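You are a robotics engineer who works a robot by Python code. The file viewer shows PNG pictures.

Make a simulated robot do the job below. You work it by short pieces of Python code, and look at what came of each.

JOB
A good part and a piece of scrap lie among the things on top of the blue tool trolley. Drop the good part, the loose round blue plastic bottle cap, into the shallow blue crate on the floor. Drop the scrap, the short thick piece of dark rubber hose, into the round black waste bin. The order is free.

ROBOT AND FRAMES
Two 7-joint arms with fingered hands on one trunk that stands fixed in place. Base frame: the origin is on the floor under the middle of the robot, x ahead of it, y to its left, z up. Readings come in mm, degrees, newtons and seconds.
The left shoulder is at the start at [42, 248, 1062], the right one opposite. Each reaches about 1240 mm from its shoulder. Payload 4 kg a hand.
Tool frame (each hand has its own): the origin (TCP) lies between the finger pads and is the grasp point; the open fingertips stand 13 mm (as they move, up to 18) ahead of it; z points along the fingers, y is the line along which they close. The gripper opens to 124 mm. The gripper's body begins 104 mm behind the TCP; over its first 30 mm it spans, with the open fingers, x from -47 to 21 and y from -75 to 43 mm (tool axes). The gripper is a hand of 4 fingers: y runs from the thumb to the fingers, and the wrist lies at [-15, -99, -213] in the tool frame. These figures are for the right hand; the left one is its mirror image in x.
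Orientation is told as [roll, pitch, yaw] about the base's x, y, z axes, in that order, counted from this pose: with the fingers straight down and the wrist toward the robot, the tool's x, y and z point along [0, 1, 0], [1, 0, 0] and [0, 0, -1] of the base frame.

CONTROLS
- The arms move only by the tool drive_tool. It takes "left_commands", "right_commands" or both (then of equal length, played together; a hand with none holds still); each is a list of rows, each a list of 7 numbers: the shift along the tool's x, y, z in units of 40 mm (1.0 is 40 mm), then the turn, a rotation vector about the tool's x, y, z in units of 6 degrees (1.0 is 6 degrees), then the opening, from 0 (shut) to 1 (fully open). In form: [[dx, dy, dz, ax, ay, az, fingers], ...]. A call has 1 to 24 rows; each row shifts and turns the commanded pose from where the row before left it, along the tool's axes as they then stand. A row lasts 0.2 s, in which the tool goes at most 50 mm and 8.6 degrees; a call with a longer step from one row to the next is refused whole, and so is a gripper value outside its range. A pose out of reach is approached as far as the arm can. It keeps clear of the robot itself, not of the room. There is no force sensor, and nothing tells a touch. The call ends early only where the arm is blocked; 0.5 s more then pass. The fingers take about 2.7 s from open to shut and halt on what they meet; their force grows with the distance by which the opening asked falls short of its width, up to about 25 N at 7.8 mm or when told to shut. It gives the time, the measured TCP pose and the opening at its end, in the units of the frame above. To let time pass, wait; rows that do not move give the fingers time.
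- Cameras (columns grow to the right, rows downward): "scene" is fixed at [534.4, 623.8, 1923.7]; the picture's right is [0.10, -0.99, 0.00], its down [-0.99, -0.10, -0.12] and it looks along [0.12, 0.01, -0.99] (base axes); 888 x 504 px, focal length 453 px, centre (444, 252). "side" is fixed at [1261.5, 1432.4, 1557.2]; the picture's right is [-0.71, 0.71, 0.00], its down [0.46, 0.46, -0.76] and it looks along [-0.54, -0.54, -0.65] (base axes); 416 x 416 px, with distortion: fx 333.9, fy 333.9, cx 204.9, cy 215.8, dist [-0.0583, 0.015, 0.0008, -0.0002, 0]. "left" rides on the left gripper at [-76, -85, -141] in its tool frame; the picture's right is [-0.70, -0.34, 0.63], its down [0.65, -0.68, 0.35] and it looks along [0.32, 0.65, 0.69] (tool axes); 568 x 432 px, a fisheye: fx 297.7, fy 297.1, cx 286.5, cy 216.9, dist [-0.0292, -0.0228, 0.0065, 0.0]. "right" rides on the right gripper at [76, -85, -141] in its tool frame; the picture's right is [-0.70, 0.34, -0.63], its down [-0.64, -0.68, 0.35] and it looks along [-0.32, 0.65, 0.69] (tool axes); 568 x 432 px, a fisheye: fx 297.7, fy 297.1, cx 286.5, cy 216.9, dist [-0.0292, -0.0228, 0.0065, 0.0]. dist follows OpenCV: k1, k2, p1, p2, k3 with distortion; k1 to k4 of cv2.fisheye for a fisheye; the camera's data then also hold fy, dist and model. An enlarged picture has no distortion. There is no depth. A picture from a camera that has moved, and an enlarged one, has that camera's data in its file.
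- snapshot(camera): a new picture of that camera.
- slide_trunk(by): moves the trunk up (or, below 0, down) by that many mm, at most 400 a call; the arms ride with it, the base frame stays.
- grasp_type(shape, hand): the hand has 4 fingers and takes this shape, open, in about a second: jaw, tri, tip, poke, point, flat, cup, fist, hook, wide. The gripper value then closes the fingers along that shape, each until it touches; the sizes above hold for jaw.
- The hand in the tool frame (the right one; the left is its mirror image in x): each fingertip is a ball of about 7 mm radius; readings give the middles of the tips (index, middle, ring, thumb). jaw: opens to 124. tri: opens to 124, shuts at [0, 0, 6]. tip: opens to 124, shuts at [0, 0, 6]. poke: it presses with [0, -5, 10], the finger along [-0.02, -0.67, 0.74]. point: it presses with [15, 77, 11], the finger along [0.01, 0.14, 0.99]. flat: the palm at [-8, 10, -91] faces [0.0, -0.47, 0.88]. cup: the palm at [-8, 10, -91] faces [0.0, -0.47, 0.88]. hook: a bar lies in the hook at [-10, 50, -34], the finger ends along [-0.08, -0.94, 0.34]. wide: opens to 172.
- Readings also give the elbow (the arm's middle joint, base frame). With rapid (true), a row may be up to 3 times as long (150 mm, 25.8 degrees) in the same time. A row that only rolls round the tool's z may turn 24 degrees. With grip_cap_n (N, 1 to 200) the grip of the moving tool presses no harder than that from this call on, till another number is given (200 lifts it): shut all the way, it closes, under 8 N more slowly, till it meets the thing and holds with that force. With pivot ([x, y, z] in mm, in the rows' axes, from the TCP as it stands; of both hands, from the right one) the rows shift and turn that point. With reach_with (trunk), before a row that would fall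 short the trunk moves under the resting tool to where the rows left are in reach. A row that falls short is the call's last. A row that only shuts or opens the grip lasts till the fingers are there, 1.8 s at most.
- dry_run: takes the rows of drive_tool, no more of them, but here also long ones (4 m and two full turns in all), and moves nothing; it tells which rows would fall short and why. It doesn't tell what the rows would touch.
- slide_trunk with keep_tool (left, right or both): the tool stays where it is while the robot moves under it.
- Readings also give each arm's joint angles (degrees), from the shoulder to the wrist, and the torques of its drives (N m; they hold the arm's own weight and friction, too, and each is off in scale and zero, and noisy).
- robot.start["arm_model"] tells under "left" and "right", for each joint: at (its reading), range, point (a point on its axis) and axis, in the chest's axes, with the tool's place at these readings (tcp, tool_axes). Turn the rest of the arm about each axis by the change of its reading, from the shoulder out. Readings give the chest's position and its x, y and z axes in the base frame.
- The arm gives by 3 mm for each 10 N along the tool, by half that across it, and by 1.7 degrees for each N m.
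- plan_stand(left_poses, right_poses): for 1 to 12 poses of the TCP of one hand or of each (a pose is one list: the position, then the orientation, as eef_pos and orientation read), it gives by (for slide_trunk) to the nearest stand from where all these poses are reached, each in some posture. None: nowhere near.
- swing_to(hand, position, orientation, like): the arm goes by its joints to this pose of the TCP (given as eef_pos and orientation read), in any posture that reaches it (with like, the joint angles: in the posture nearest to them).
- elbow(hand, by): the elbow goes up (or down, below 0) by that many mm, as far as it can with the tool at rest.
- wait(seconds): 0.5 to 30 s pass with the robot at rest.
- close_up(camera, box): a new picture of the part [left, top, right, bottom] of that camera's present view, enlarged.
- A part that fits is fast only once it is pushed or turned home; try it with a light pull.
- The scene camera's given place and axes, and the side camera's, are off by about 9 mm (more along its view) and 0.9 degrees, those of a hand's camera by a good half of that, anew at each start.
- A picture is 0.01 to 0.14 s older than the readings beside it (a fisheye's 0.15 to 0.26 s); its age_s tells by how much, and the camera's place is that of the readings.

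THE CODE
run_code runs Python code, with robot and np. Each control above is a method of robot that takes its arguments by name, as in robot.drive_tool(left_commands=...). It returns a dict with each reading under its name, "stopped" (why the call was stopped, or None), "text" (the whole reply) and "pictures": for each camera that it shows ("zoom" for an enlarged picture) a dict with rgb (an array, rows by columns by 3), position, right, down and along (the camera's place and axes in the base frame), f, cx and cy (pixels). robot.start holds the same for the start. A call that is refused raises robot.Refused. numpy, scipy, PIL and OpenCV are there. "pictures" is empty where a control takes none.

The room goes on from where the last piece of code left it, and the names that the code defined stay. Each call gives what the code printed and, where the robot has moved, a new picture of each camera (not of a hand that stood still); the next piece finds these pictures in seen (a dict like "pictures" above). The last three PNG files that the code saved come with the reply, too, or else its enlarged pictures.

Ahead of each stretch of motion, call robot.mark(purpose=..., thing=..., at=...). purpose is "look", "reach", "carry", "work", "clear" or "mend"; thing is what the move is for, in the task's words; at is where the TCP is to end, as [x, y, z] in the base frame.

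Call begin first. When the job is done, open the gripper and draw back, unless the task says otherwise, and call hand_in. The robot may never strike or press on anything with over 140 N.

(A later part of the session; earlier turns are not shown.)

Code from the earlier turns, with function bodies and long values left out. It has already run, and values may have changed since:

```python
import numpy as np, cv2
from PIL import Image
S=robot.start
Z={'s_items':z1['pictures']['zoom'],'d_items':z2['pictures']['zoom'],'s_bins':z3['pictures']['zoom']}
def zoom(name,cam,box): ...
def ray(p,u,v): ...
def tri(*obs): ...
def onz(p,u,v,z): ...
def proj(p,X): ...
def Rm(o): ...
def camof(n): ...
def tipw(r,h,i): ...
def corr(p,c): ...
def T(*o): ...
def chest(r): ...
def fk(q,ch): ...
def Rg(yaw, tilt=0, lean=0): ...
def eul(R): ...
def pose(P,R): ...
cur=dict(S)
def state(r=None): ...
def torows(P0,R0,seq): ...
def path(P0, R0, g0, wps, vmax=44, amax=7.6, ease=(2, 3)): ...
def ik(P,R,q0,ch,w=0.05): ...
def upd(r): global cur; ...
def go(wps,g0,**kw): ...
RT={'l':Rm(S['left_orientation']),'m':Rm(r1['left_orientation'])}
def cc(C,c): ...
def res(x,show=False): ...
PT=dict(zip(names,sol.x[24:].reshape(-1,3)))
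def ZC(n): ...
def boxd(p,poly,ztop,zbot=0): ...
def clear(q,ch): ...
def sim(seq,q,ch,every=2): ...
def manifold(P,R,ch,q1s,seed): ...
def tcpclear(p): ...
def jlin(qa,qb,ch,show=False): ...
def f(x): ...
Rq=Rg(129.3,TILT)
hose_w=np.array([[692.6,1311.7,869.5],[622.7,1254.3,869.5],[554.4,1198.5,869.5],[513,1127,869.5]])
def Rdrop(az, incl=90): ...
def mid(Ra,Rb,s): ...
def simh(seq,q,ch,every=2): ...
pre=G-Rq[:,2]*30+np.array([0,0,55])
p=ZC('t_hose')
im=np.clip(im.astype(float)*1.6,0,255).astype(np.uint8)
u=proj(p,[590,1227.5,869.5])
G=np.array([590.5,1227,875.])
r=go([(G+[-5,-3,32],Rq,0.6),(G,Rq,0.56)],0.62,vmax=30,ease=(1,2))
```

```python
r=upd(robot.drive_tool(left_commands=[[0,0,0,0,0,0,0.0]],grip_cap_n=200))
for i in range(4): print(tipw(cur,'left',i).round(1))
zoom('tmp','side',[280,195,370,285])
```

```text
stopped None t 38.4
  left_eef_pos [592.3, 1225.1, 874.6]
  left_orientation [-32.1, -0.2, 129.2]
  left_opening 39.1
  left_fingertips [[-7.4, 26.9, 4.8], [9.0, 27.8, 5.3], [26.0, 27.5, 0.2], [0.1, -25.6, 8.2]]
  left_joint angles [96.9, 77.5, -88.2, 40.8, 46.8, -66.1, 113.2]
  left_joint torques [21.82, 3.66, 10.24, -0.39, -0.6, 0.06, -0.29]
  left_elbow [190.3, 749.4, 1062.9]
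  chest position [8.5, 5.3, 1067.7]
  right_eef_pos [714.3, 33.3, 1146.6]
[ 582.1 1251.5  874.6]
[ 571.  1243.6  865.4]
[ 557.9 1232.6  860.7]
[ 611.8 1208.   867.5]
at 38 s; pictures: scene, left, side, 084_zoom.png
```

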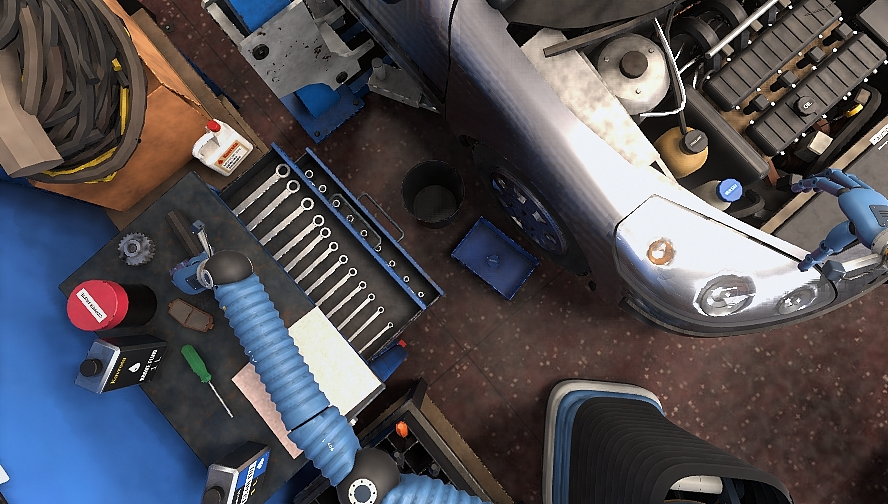

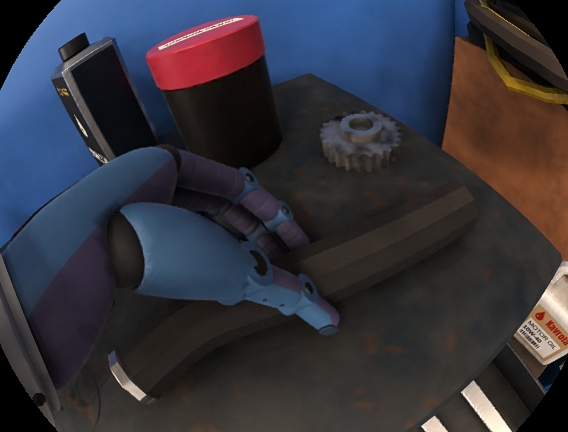

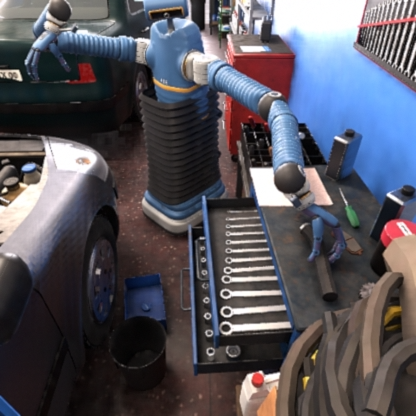

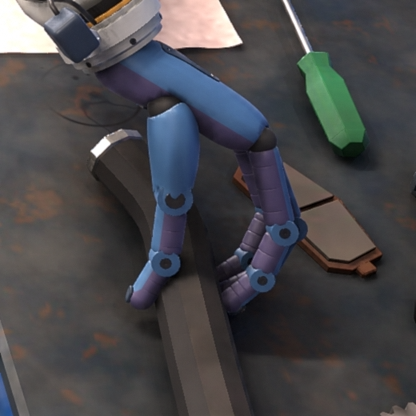

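```python
P0,R0=state();ch=chest(cur);q=cur['left_joint angles']
hose_t=(hose_w+[-1,1,0]-P0)@R0
far=R0.T@np.array([np.cos(np.radians(39.3)),np.sin(np.radians(39.3)),0])
Rd=Rdrop(40);off=(hose_t[:3]@Rd.T).mean(0);D=np.array([951-off[0],732-off[1],395]);print(D,eul(Rd))
L=P0+[12,-25,105]
s1=path(P0,R0,0,[(P0+[0,-3,45],R0,0),(L,R0,0)],ease=(2,1));qa=simh(s1,q,ch)
w2=[([760,1030,1005],mid(R0,Rd,0.38),0),([915,800,850],mid(R0,Rd,0.82),0),(D+[-3,3,290],Rd,0)]
s2=path(L,R0,0,w2,vmax=46,amax=8.0,ease=(1,2));print(len(s2));qb=simh(s2,qa,ch)
s3=path(s2[-1][0],Rd,0,[(D,Rd,0)]);qc=simh(s3,qb,ch)
print(robot.dry_run(left_commands=torows(P0,R0,(s1+s2+s3)[1::2]+[s3[-1]]))['text'])
assert len(s2)<=24
robot.mark(purpose='carry',thing='dark rubber hose',at=[float(v) for v in D.round()])
r=go([(P0+[0,-3,45],R0,0),(L,R0,0)],0.0,ease=(2,1))
assert r['left_opening']>33
Rl=R0
r=go(w2,0.0,vmax=46,amax=8.0,ease=(1,2))
```

```text
[944.72321556 728.85706876 395.        ] [ 57.89965093   0.09999939 -20.19790961]
0 [ 592. 1225.  885.] q [ 97.  77. -88.  39.  47. -66. 112.] dq 1 e 0.0 elb [ 198.  748. 1059.] ('trolley', 54) (8, 'trolley')
2 [ 594. 1219.  937.] q [102.  77. -87.  41.  44. -70. 110.] dq 3 e 0.0 elb [ 195.  748. 1073.] ('copper', 99) (60, 'trolley')
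4 [ 604. 1200.  980.] q [106.  77. -86.  43.  41. -75. 109.] dq 2 e 0.0 elb [ 195.  748. 1084.] ('copper', 128) (102, 'trolley')
22
0 [ 615. 1190.  984.] q [106.  77. -86.  45.  40. -75. 107.] dq 2 e 0.0 elb [ 196.  748. 1085.] ('copper', 143) (106, 'trolley')
2 [ 658. 1147.  997.] q [107.  77. -89.  53.  34. -75. 100.] dq 4 e 0.0 elb [ 199.  747. 1086.] ('trolley', 169) (113, 'trolley')
4 [ 699. 1103. 1003.] q [107.  76. -91.  58.  30. -73.  92.] dq 4 e 0.0 elb [ 205.  745. 1086.] ('box', 172) (133, 'trolley')
6 [ 739. 1057. 1005.] q [107.  75. -93.  63.  26. -71.  84.] dq 4 e 0.0 elb [ 215.  742. 1087.] ('box', 173) (162, 'trolley')
8 [ 777. 1008. 1003.] q [108.  73. -95.  68.  23. -68.  75.] dq 4 e 0.0 elb [ 226.  737. 1088.] ('box', 174) (192, 'trolley')
10 [818. 954. 983.] q [107.  71. -98.  71.  21. -65.  67.] dq 4 e 0.0 elb [ 244.  731. 1087.] ('box', 174) (188, 'updrawer')
12 [857. 897. 946.] q [ 106.   69. -101.   73.   19.  -60.   59.] dq 4 e 0.0 elb [ 266.  721. 1082.] ('trolley', 173) (197, 'updrawer')
14 [891. 844. 900.] q [ 104.   66. -104.   74.   18.  -55.   52.] dq 4 e 0.0 elb [ 290.  709. 1076.] ('trolley', 166) (210, 'updrawer')
16 [916. 799. 848.] q [ 102.   63. -107.   75.   18.  -49.   43.] dq 4 e 0.0 elb [ 311.  697. 1068.] ('trolley', 159) (191, 'car')
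18 [933. 760. 771.] q [  99.   60. -111.   73.   17.  -43.   37.] dq 3 e 0.0 elb [ 336.  681. 1051.] ('car', 132) (172, 'car')
20 [941. 736. 699.] q [  96.   56. -114.   70.   15.  -37.   34.] dq 2 e 0.0 elb [ 358.  665. 1030.] ('car', 109) (165, 'car')
21 [942. 732. 685.] q [  95.   56. -115.   70.   15.  -36.   33.] dq 1 e 0.0 elb [ 362.  661. 1026.] ('car', 105) (165, 'car')
0 [942. 732. 672.] q [  94.   55. -115.   69.   13.  -36.   34.] dq 1 e 0.0 elb [ 365.  658. 1019.] ('car', 105) (164, 'car')
2 [943. 731. 608.] q [  88.   52. -113.   63.    8.  -34.   41.] dq 4 e 0.0 elb [379. 640. 982.] ('updrawer', 98) (164, 'car')
4 [943. 730. 530.] q [  80.   48. -111.   55.    1.  -31.   48.] dq 5 e 0.0 elb [396. 611. 931.] ('updrawer', 69) (110, 'bin')
6 [944. 729. 453.] q [  73.   41. -109.   43.   -7.  -27.   57.] dq 7 e 0.0 elb [411. 566. 872.] ('updrawer', 61) (33, 'bin')
8 [945. 729. 405.] q [  68.   35. -107.   31.  -14.  -23.   64.] dq 5 e 0.0 elb [421. 521. 826.] ('lowdrawer', 71) (-16, 'bin')
9 [945. 729. 395.] q [  67.   34. -107.   27.  -16.  -21.   66.] dq 3 e 0.0 elb [423. 507. 815.] ('lowdrawer', 71) (-25, 'bin')
every row is in reach
left fingertips at the last pose, as now bent (base frame): [[969.0, 719.0, 387.0], [973.0, 727.0, 401.0], [974.0, 732.0, 418.0], [922.0, 743.0, 392.0]]
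stopped None t 40.4
  left_eef_pos [602.7, 1200.1, 978.5]
  left_orientation [-32.0, -0.1, 129.4]
  left_opening 39.1
  left_fingertips [[-7.4, 26.9, 4.8], [9.0, 27.8, 5.3], [26.0, 27.5, 0.2], [-0.2, -24.2, 8.0]]
  left_joint angles [104.7, 77.8, -84.1, 45.2, 40.6, -75.8, 109.1]
  left_joint torques [25.02, -5.26, 12.27, 2.49, -1.07, 0.4, -0.28]
  left_elbow [183.6, 748.6, 1084.5]
  chest position [5.4, 5.7, 1071.5]
  right_eef_pos [714.1, 33.6, 1146.8]
stopped None t 45.8
  left_eef_pos [941.1, 733.4, 685.6]
  left_orientation [57.8, 0.1, -20.4]
  left_opening 38.2
  left_fingertips [[-8.1, 26.1, 4.5], [9.0, 27.8, 5.3], [26.0, 27.5, 0.2], [-0.2, -24.2, 8.0]]
  left_joint angles [93.7, 56.7, -112.8, 70.6, 14.2, -36.7, 31.6]
  left_joint torques [42.34, 4.03, 16.42, -3.28, -0.82, -0.5, -0.4]
  left_elbow [352.6, 662.8, 1028.0]
  chest position [8.2, 3.8, 1072.0]
  right_eef_pos [714.3, 33.8, 1146.6]
at 46 s; pictures: scene, left, side
```

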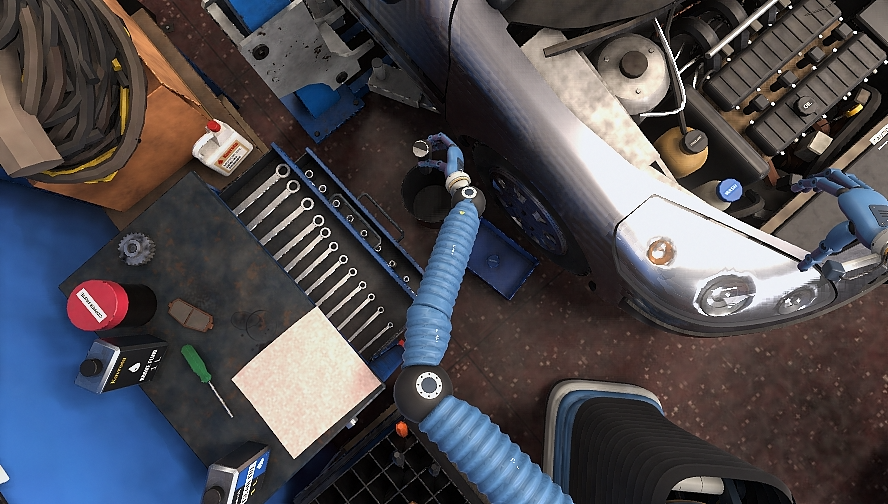

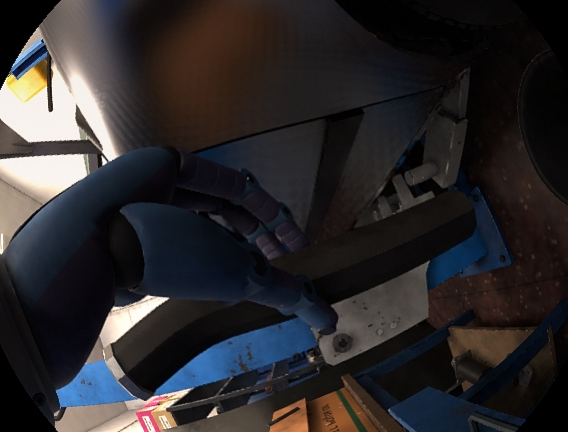

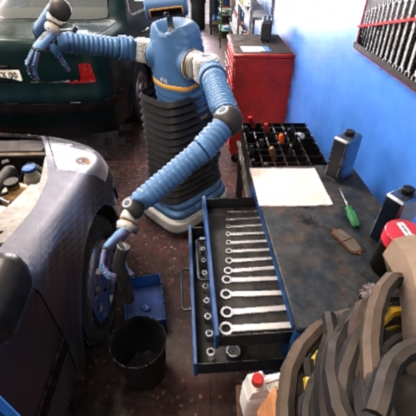

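```python
P0,R0=state();ch=chest(cur)
simh(path(P0,R0,0,[(D,Rd,0)]),cur['left_joint angles'],ch,1)
r=go([(D,Rd,0)],0.0,ease=(2,3))
zoom('tmp','side',[85,250,215,400]);zoom('tmp2','scene',[375,130,515,250])
P0,R0=state();print((P0+hose_t@R0.T).round())
```

```text
0 [941. 733. 673.] q [  92.   55. -113.   68.   13.  -35.   33.] dq 2 e 0.0 elb [ 362.  658. 1017.] ('car', 107) (166, 'car')
1 [942. 733. 647.] q [  89.   54. -112.   66.   11.  -35.   36.] dq 3 e 0.0 elb [ 368.  651. 1002.] ('car', 106) (165, 'car')
2 [942. 732. 608.] q [  86.   52. -111.   63.    7.  -34.   40.] dq 4 e 0.0 elb [376. 639. 980.] ('updrawer', 96) (165, 'car')
3 [943. 732. 569.] q [  82.   50. -110.   59.    4.  -32.   44.] dq 4 e 0.0 elb [385. 625. 955.] ('updrawer', 79) (149, 'bin')
4 [943. 731. 531.] q [  79.   48. -109.   54.   -0.  -31.   48.] dq 5 e 0.0 elb [393. 609. 929.] ('updrawer', 68) (110, 'bin')
5 [944. 730. 492.] q [  75.   45. -108.   49.   -4.  -29.   52.] dq 6 e 0.0 elb [401. 588. 900.] ('updrawer', 59) (72, 'bin')
6 [944. 730. 453.] q [  71.   41. -107.   41.   -8.  -27.   56.] dq 7 e 0.0 elb [409. 562. 869.] ('updrawer', 63) (33, 'bin')
7 [944. 729. 424.] q [  69.   37. -106.   35.  -12.  -24.   60.] dq 7 e 0.0 elb [415. 536. 843.] ('lowdrawer', 75) (4, 'bin')
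8 [945. 729. 405.] q [  67.   34. -105.   29.  -15.  -22.   64.] dq 6 e 0.0 elb [420. 513. 823.] ('lowdrawer', 72) (-16, 'bin')
9 [945. 729. 395.] q [  66.   32. -105.   25.  -18.  -20.   67.] dq 4 e 0.0 elb [422. 498. 812.] ('lowdrawer', 73) (-25, 'bin')
stopped None t 49.0
  left_eef_pos [945.8, 730.8, 395.3]
  left_orientation [58.0, 0.4, -20.3]
  left_opening 35.9
  left_fingertips [[-8.1, 26.1, 4.5], [9.0, 27.8, 5.3], [24.7, 27.8, 0.4], [1.6, -24.1, 7.6]]
  left_joint angles [67.4, 35.4, -104.5, 30.8, -15.0, -22.7, 62.9]
  left_joint torques [45.36, 16.04, 6.69, -6.17, -0.25, -1.32, -0.46]
  left_elbow [416.6, 516.0, 823.3]
  chest position [8.9, 2.9, 1065.8]
  right_eef_pos [714.3, 33.7, 1146.6]
[[952. 734. 263.]
 [952. 734. 353.]
 [952. 734. 442.]
 [925. 744. 519.]]
at 49 s; pictures: scene, left, side, 094_zoom.png, 095_zoom.png
```

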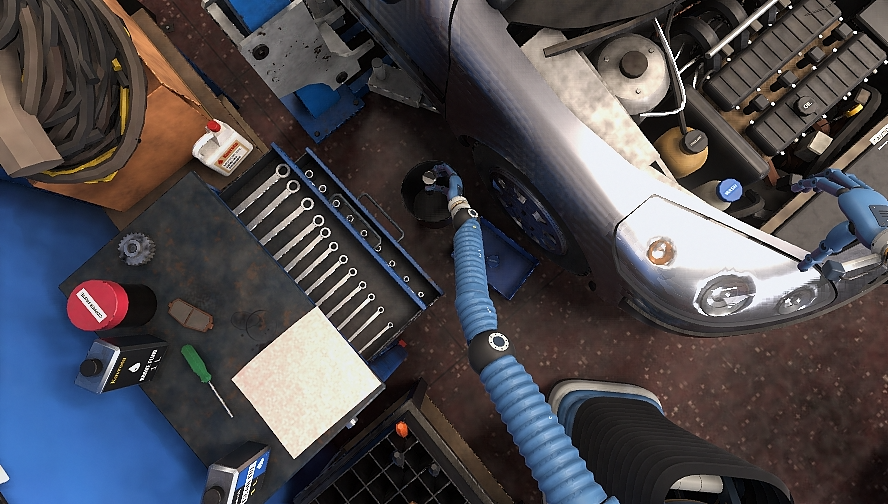

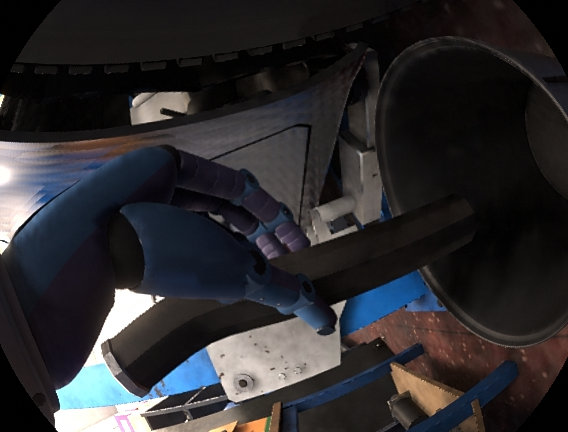

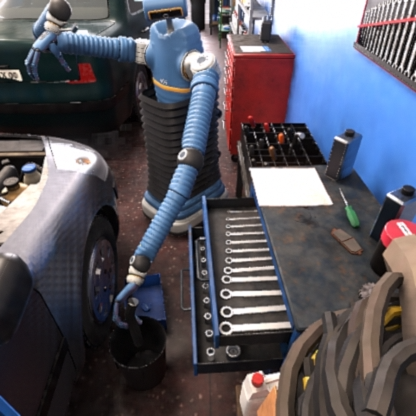

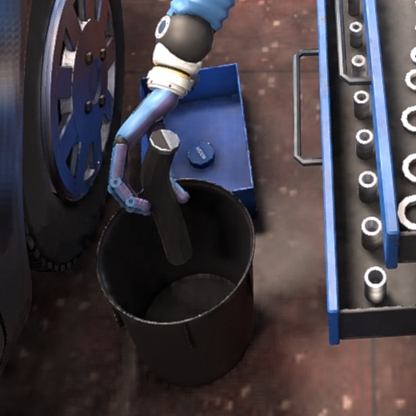

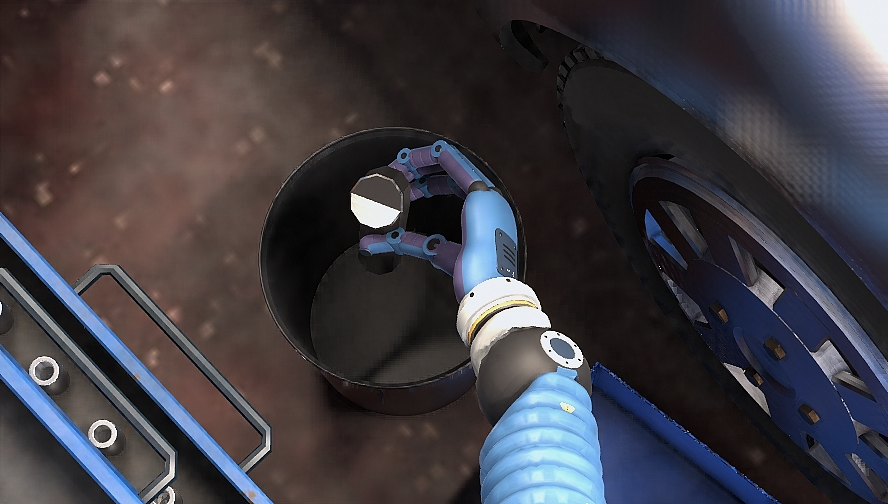

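```python
robot.mark(purpose='clear',thing='dark rubber hose',at=[946,731,395])
r=upd(robot.drive_tool(left_commands=[[0,0,0,0,0,0,1.0]]))
zoom('tmp','side',[85,270,215,400]);zoom('tmp2','scene',[375,130,515,250])
```

```text
stopped None t 51.4
  left_eef_pos [945.6, 730.9, 395.8]
  left_orientation [58.0, 0.3, -20.3]
  left_opening 123.7
  left_fingertips [[-8.1, 69.5, 3.8], [8.9, 69.2, 5.0], [26.3, 69.6, 1.2], [-0.8, -68.4, 2.1]]
  left_joint angles [67.4, 35.5, -104.5, 30.9, -15.0, -22.7, 62.8]
  left_joint torques [44.09, 14.31, 6.39, -5.46, -0.14, -1.01, -0.32]
  left_elbow [415.7, 520.7, 822.7]
  chest position [8.7, 2.8, 1065.8]
  right_eef_pos [714.2, 33.7, 1146.6]
at 51 s; pictures: scene, left, side, 098_zoom.png, 099_zoom.png
```

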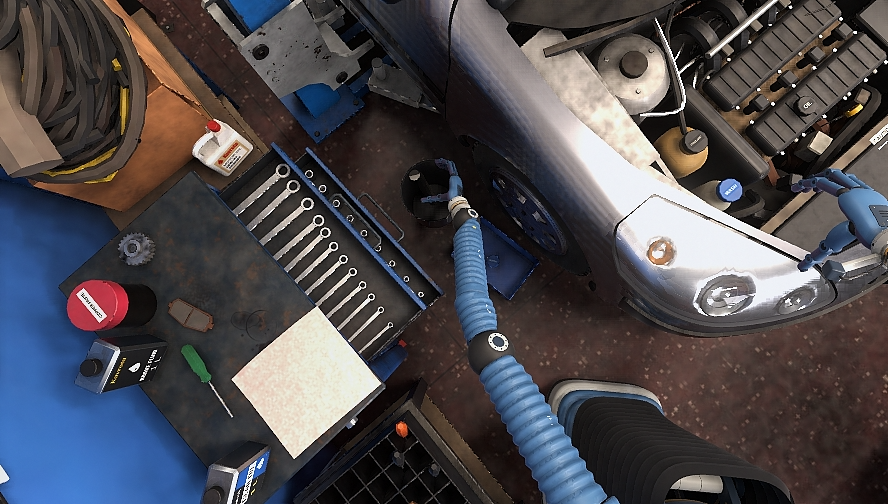

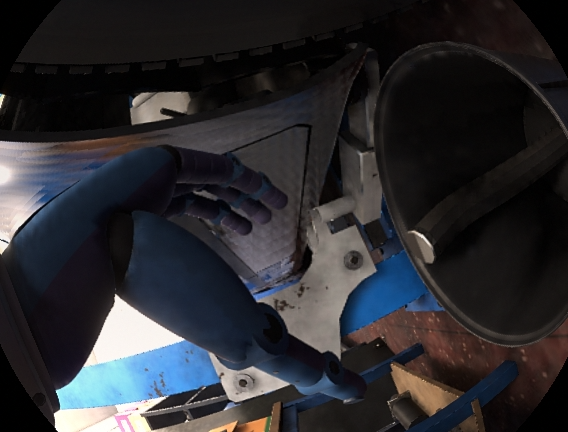

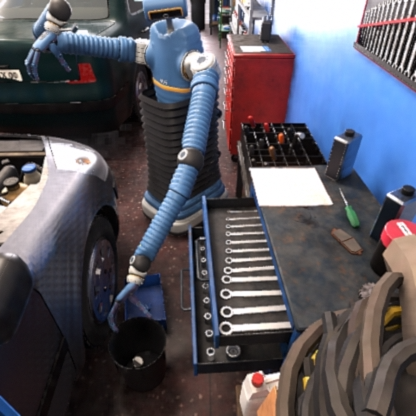

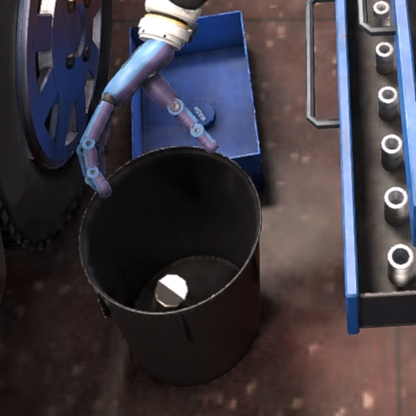

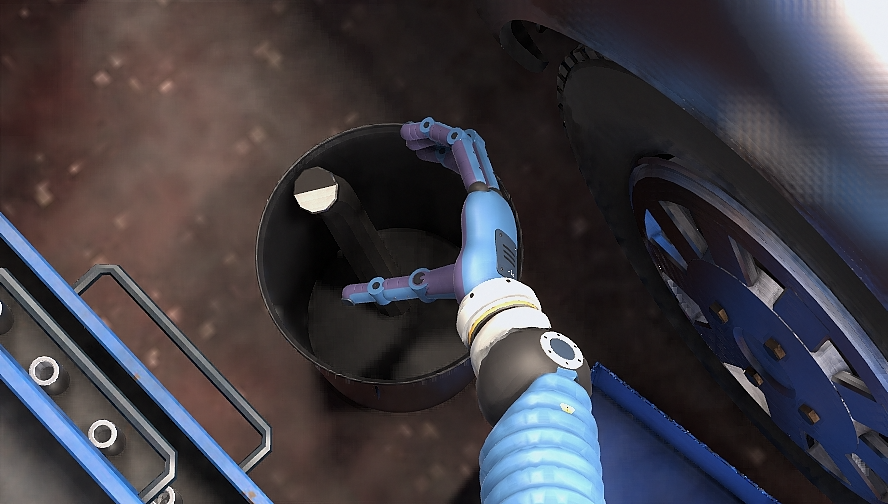

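```python
P0,R0=state();ch=chest(cur)
w=[(P0+[-12,-12,130],R0,1.0),([880,680,740],R0,1.0)]
sim(path(P0,R0,1,w),cur['left_joint angles'],ch,2)
robot.mark(purpose='clear',thing='dark rubber hose',at=[880,680,740])
r=go(w,1.0)
a=zoom('e_d','side',[85,265,215,395]);b=zoom('e_s','scene',[385,140,565,320])
e=robot.snapshot(camera='scene')['pictures']['scene']['rgb']
Image.fromarray(np.vstack([S['pictures']['scene']['rgb'][130:504,40:600],e[130:504,40:600]])).save('cmp.png')
Image.fromarray(a['rgb']).save('ed.png');Image.fromarray(b['rgb']).save('es.png')
```

```text
0 [945. 730. 410.] q [  68.   36. -105.   32.  -13.  -23.   61.] e 0.0 elb [417. 525. 827.] wr [793. 602. 536.] ('lowdrawer', 71)
2 [939. 724. 479.] q [  75.   45. -108.   49.   -4.  -30.   52.] e 0.0 elb [400. 588. 891.] wr [787. 596. 605.] ('updrawer', 56)
4 [928. 714. 561.] q [  82.   52. -110.   63.    3.  -36.   44.] e 0.0 elb [376. 634. 951.] wr [776. 586. 688.] ('updrawer', 72)
6 [910. 701. 642.] q [  89.   57. -111.   75.    9.  -41.   36.] e 0.0 elb [346. 667. 999.] wr [758. 573. 768.] ('car', 105)
8 [890. 687. 711.] q [  95.   62. -111.   84.   13.  -45.   30.] e 0.0 elb [ 317.  690. 1032.] wr [738. 559. 837.] ('car', 108)
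10 [880. 680. 740.] q [  98.   64. -111.   87.   15.  -47.   27.] e 0.0 elb [ 305.  698. 1044.] wr [728. 552. 866.] ('car', 110)
stopped None t 54.6
  left_eef_pos [879.3, 678.0, 742.5]
  left_orientation [58.3, 0.3, -20.3]
  left_opening 123.7
  left_fingertips [[-8.1, 69.5, 3.8], [8.9, 69.2, 5.0], [26.3, 69.6, 1.2], [-0.8, -68.4, 2.1]]
  left_joint angles [97.6, 64.3, -109.5, 88.8, 15.4, -48.7, 26.6]
  left_joint torques [35.24, 1.34, 17.52, -0.95, -0.77, -0.38, -0.21]
  left_elbow [300.2, 702.9, 1044.8]
  chest position [8.7, 3.1, 1065.7]
  right_eef_pos [714.1, 33.6, 1146.7]
at 55 s; pictures: scene, left, side, cmp.png, ed.png, es.png
```

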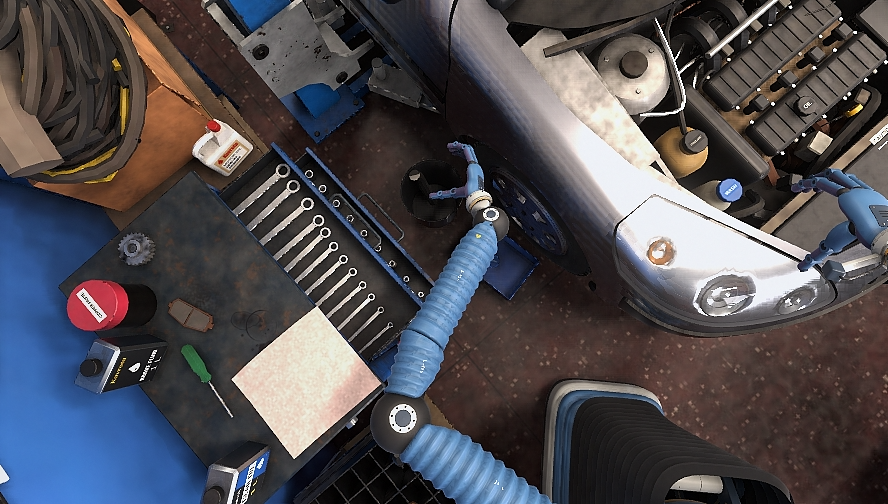

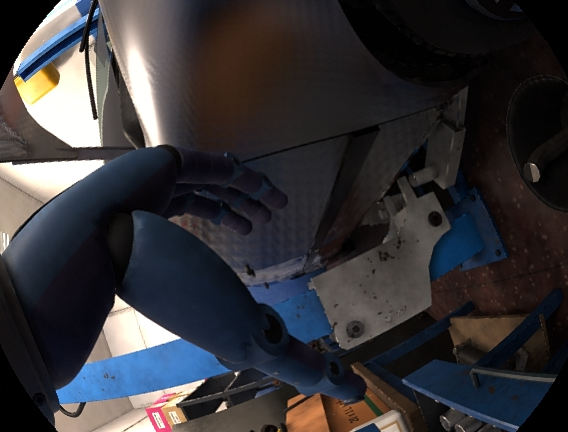

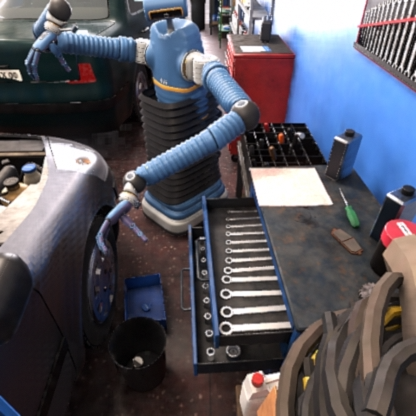

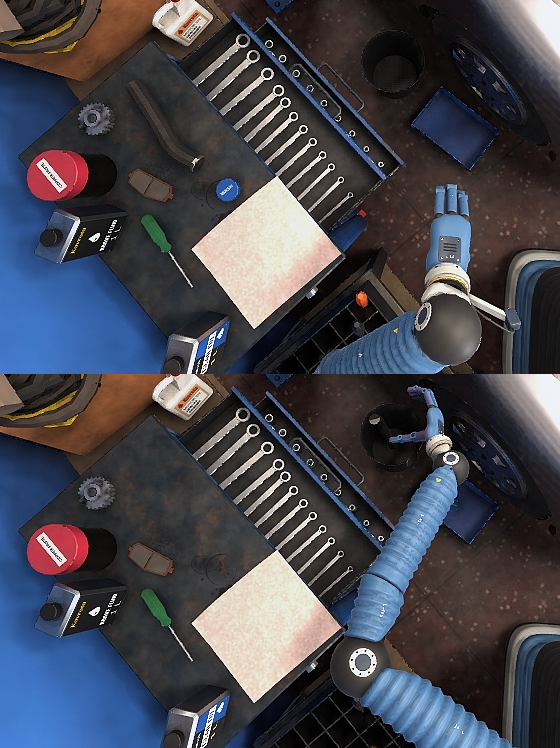

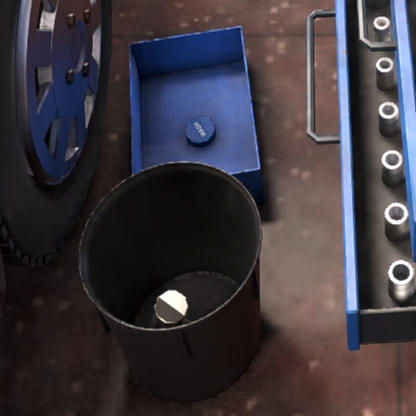

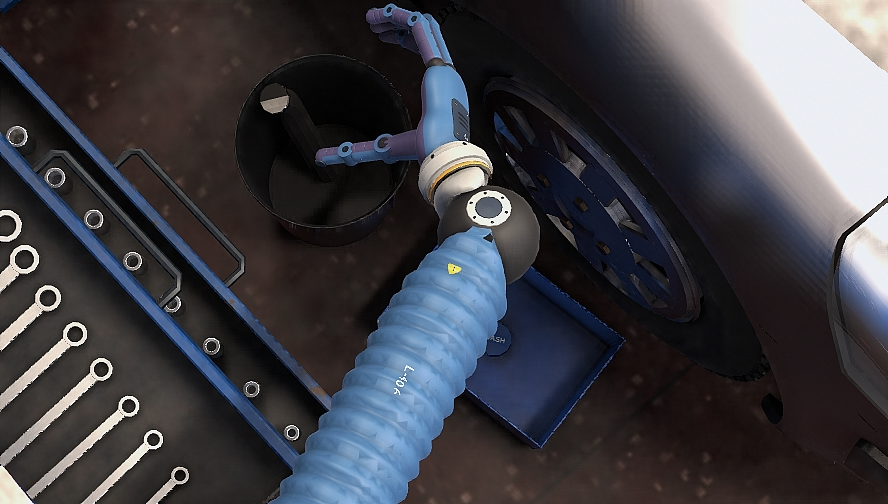

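Request:
hand_in()

```text
Handed in.
```

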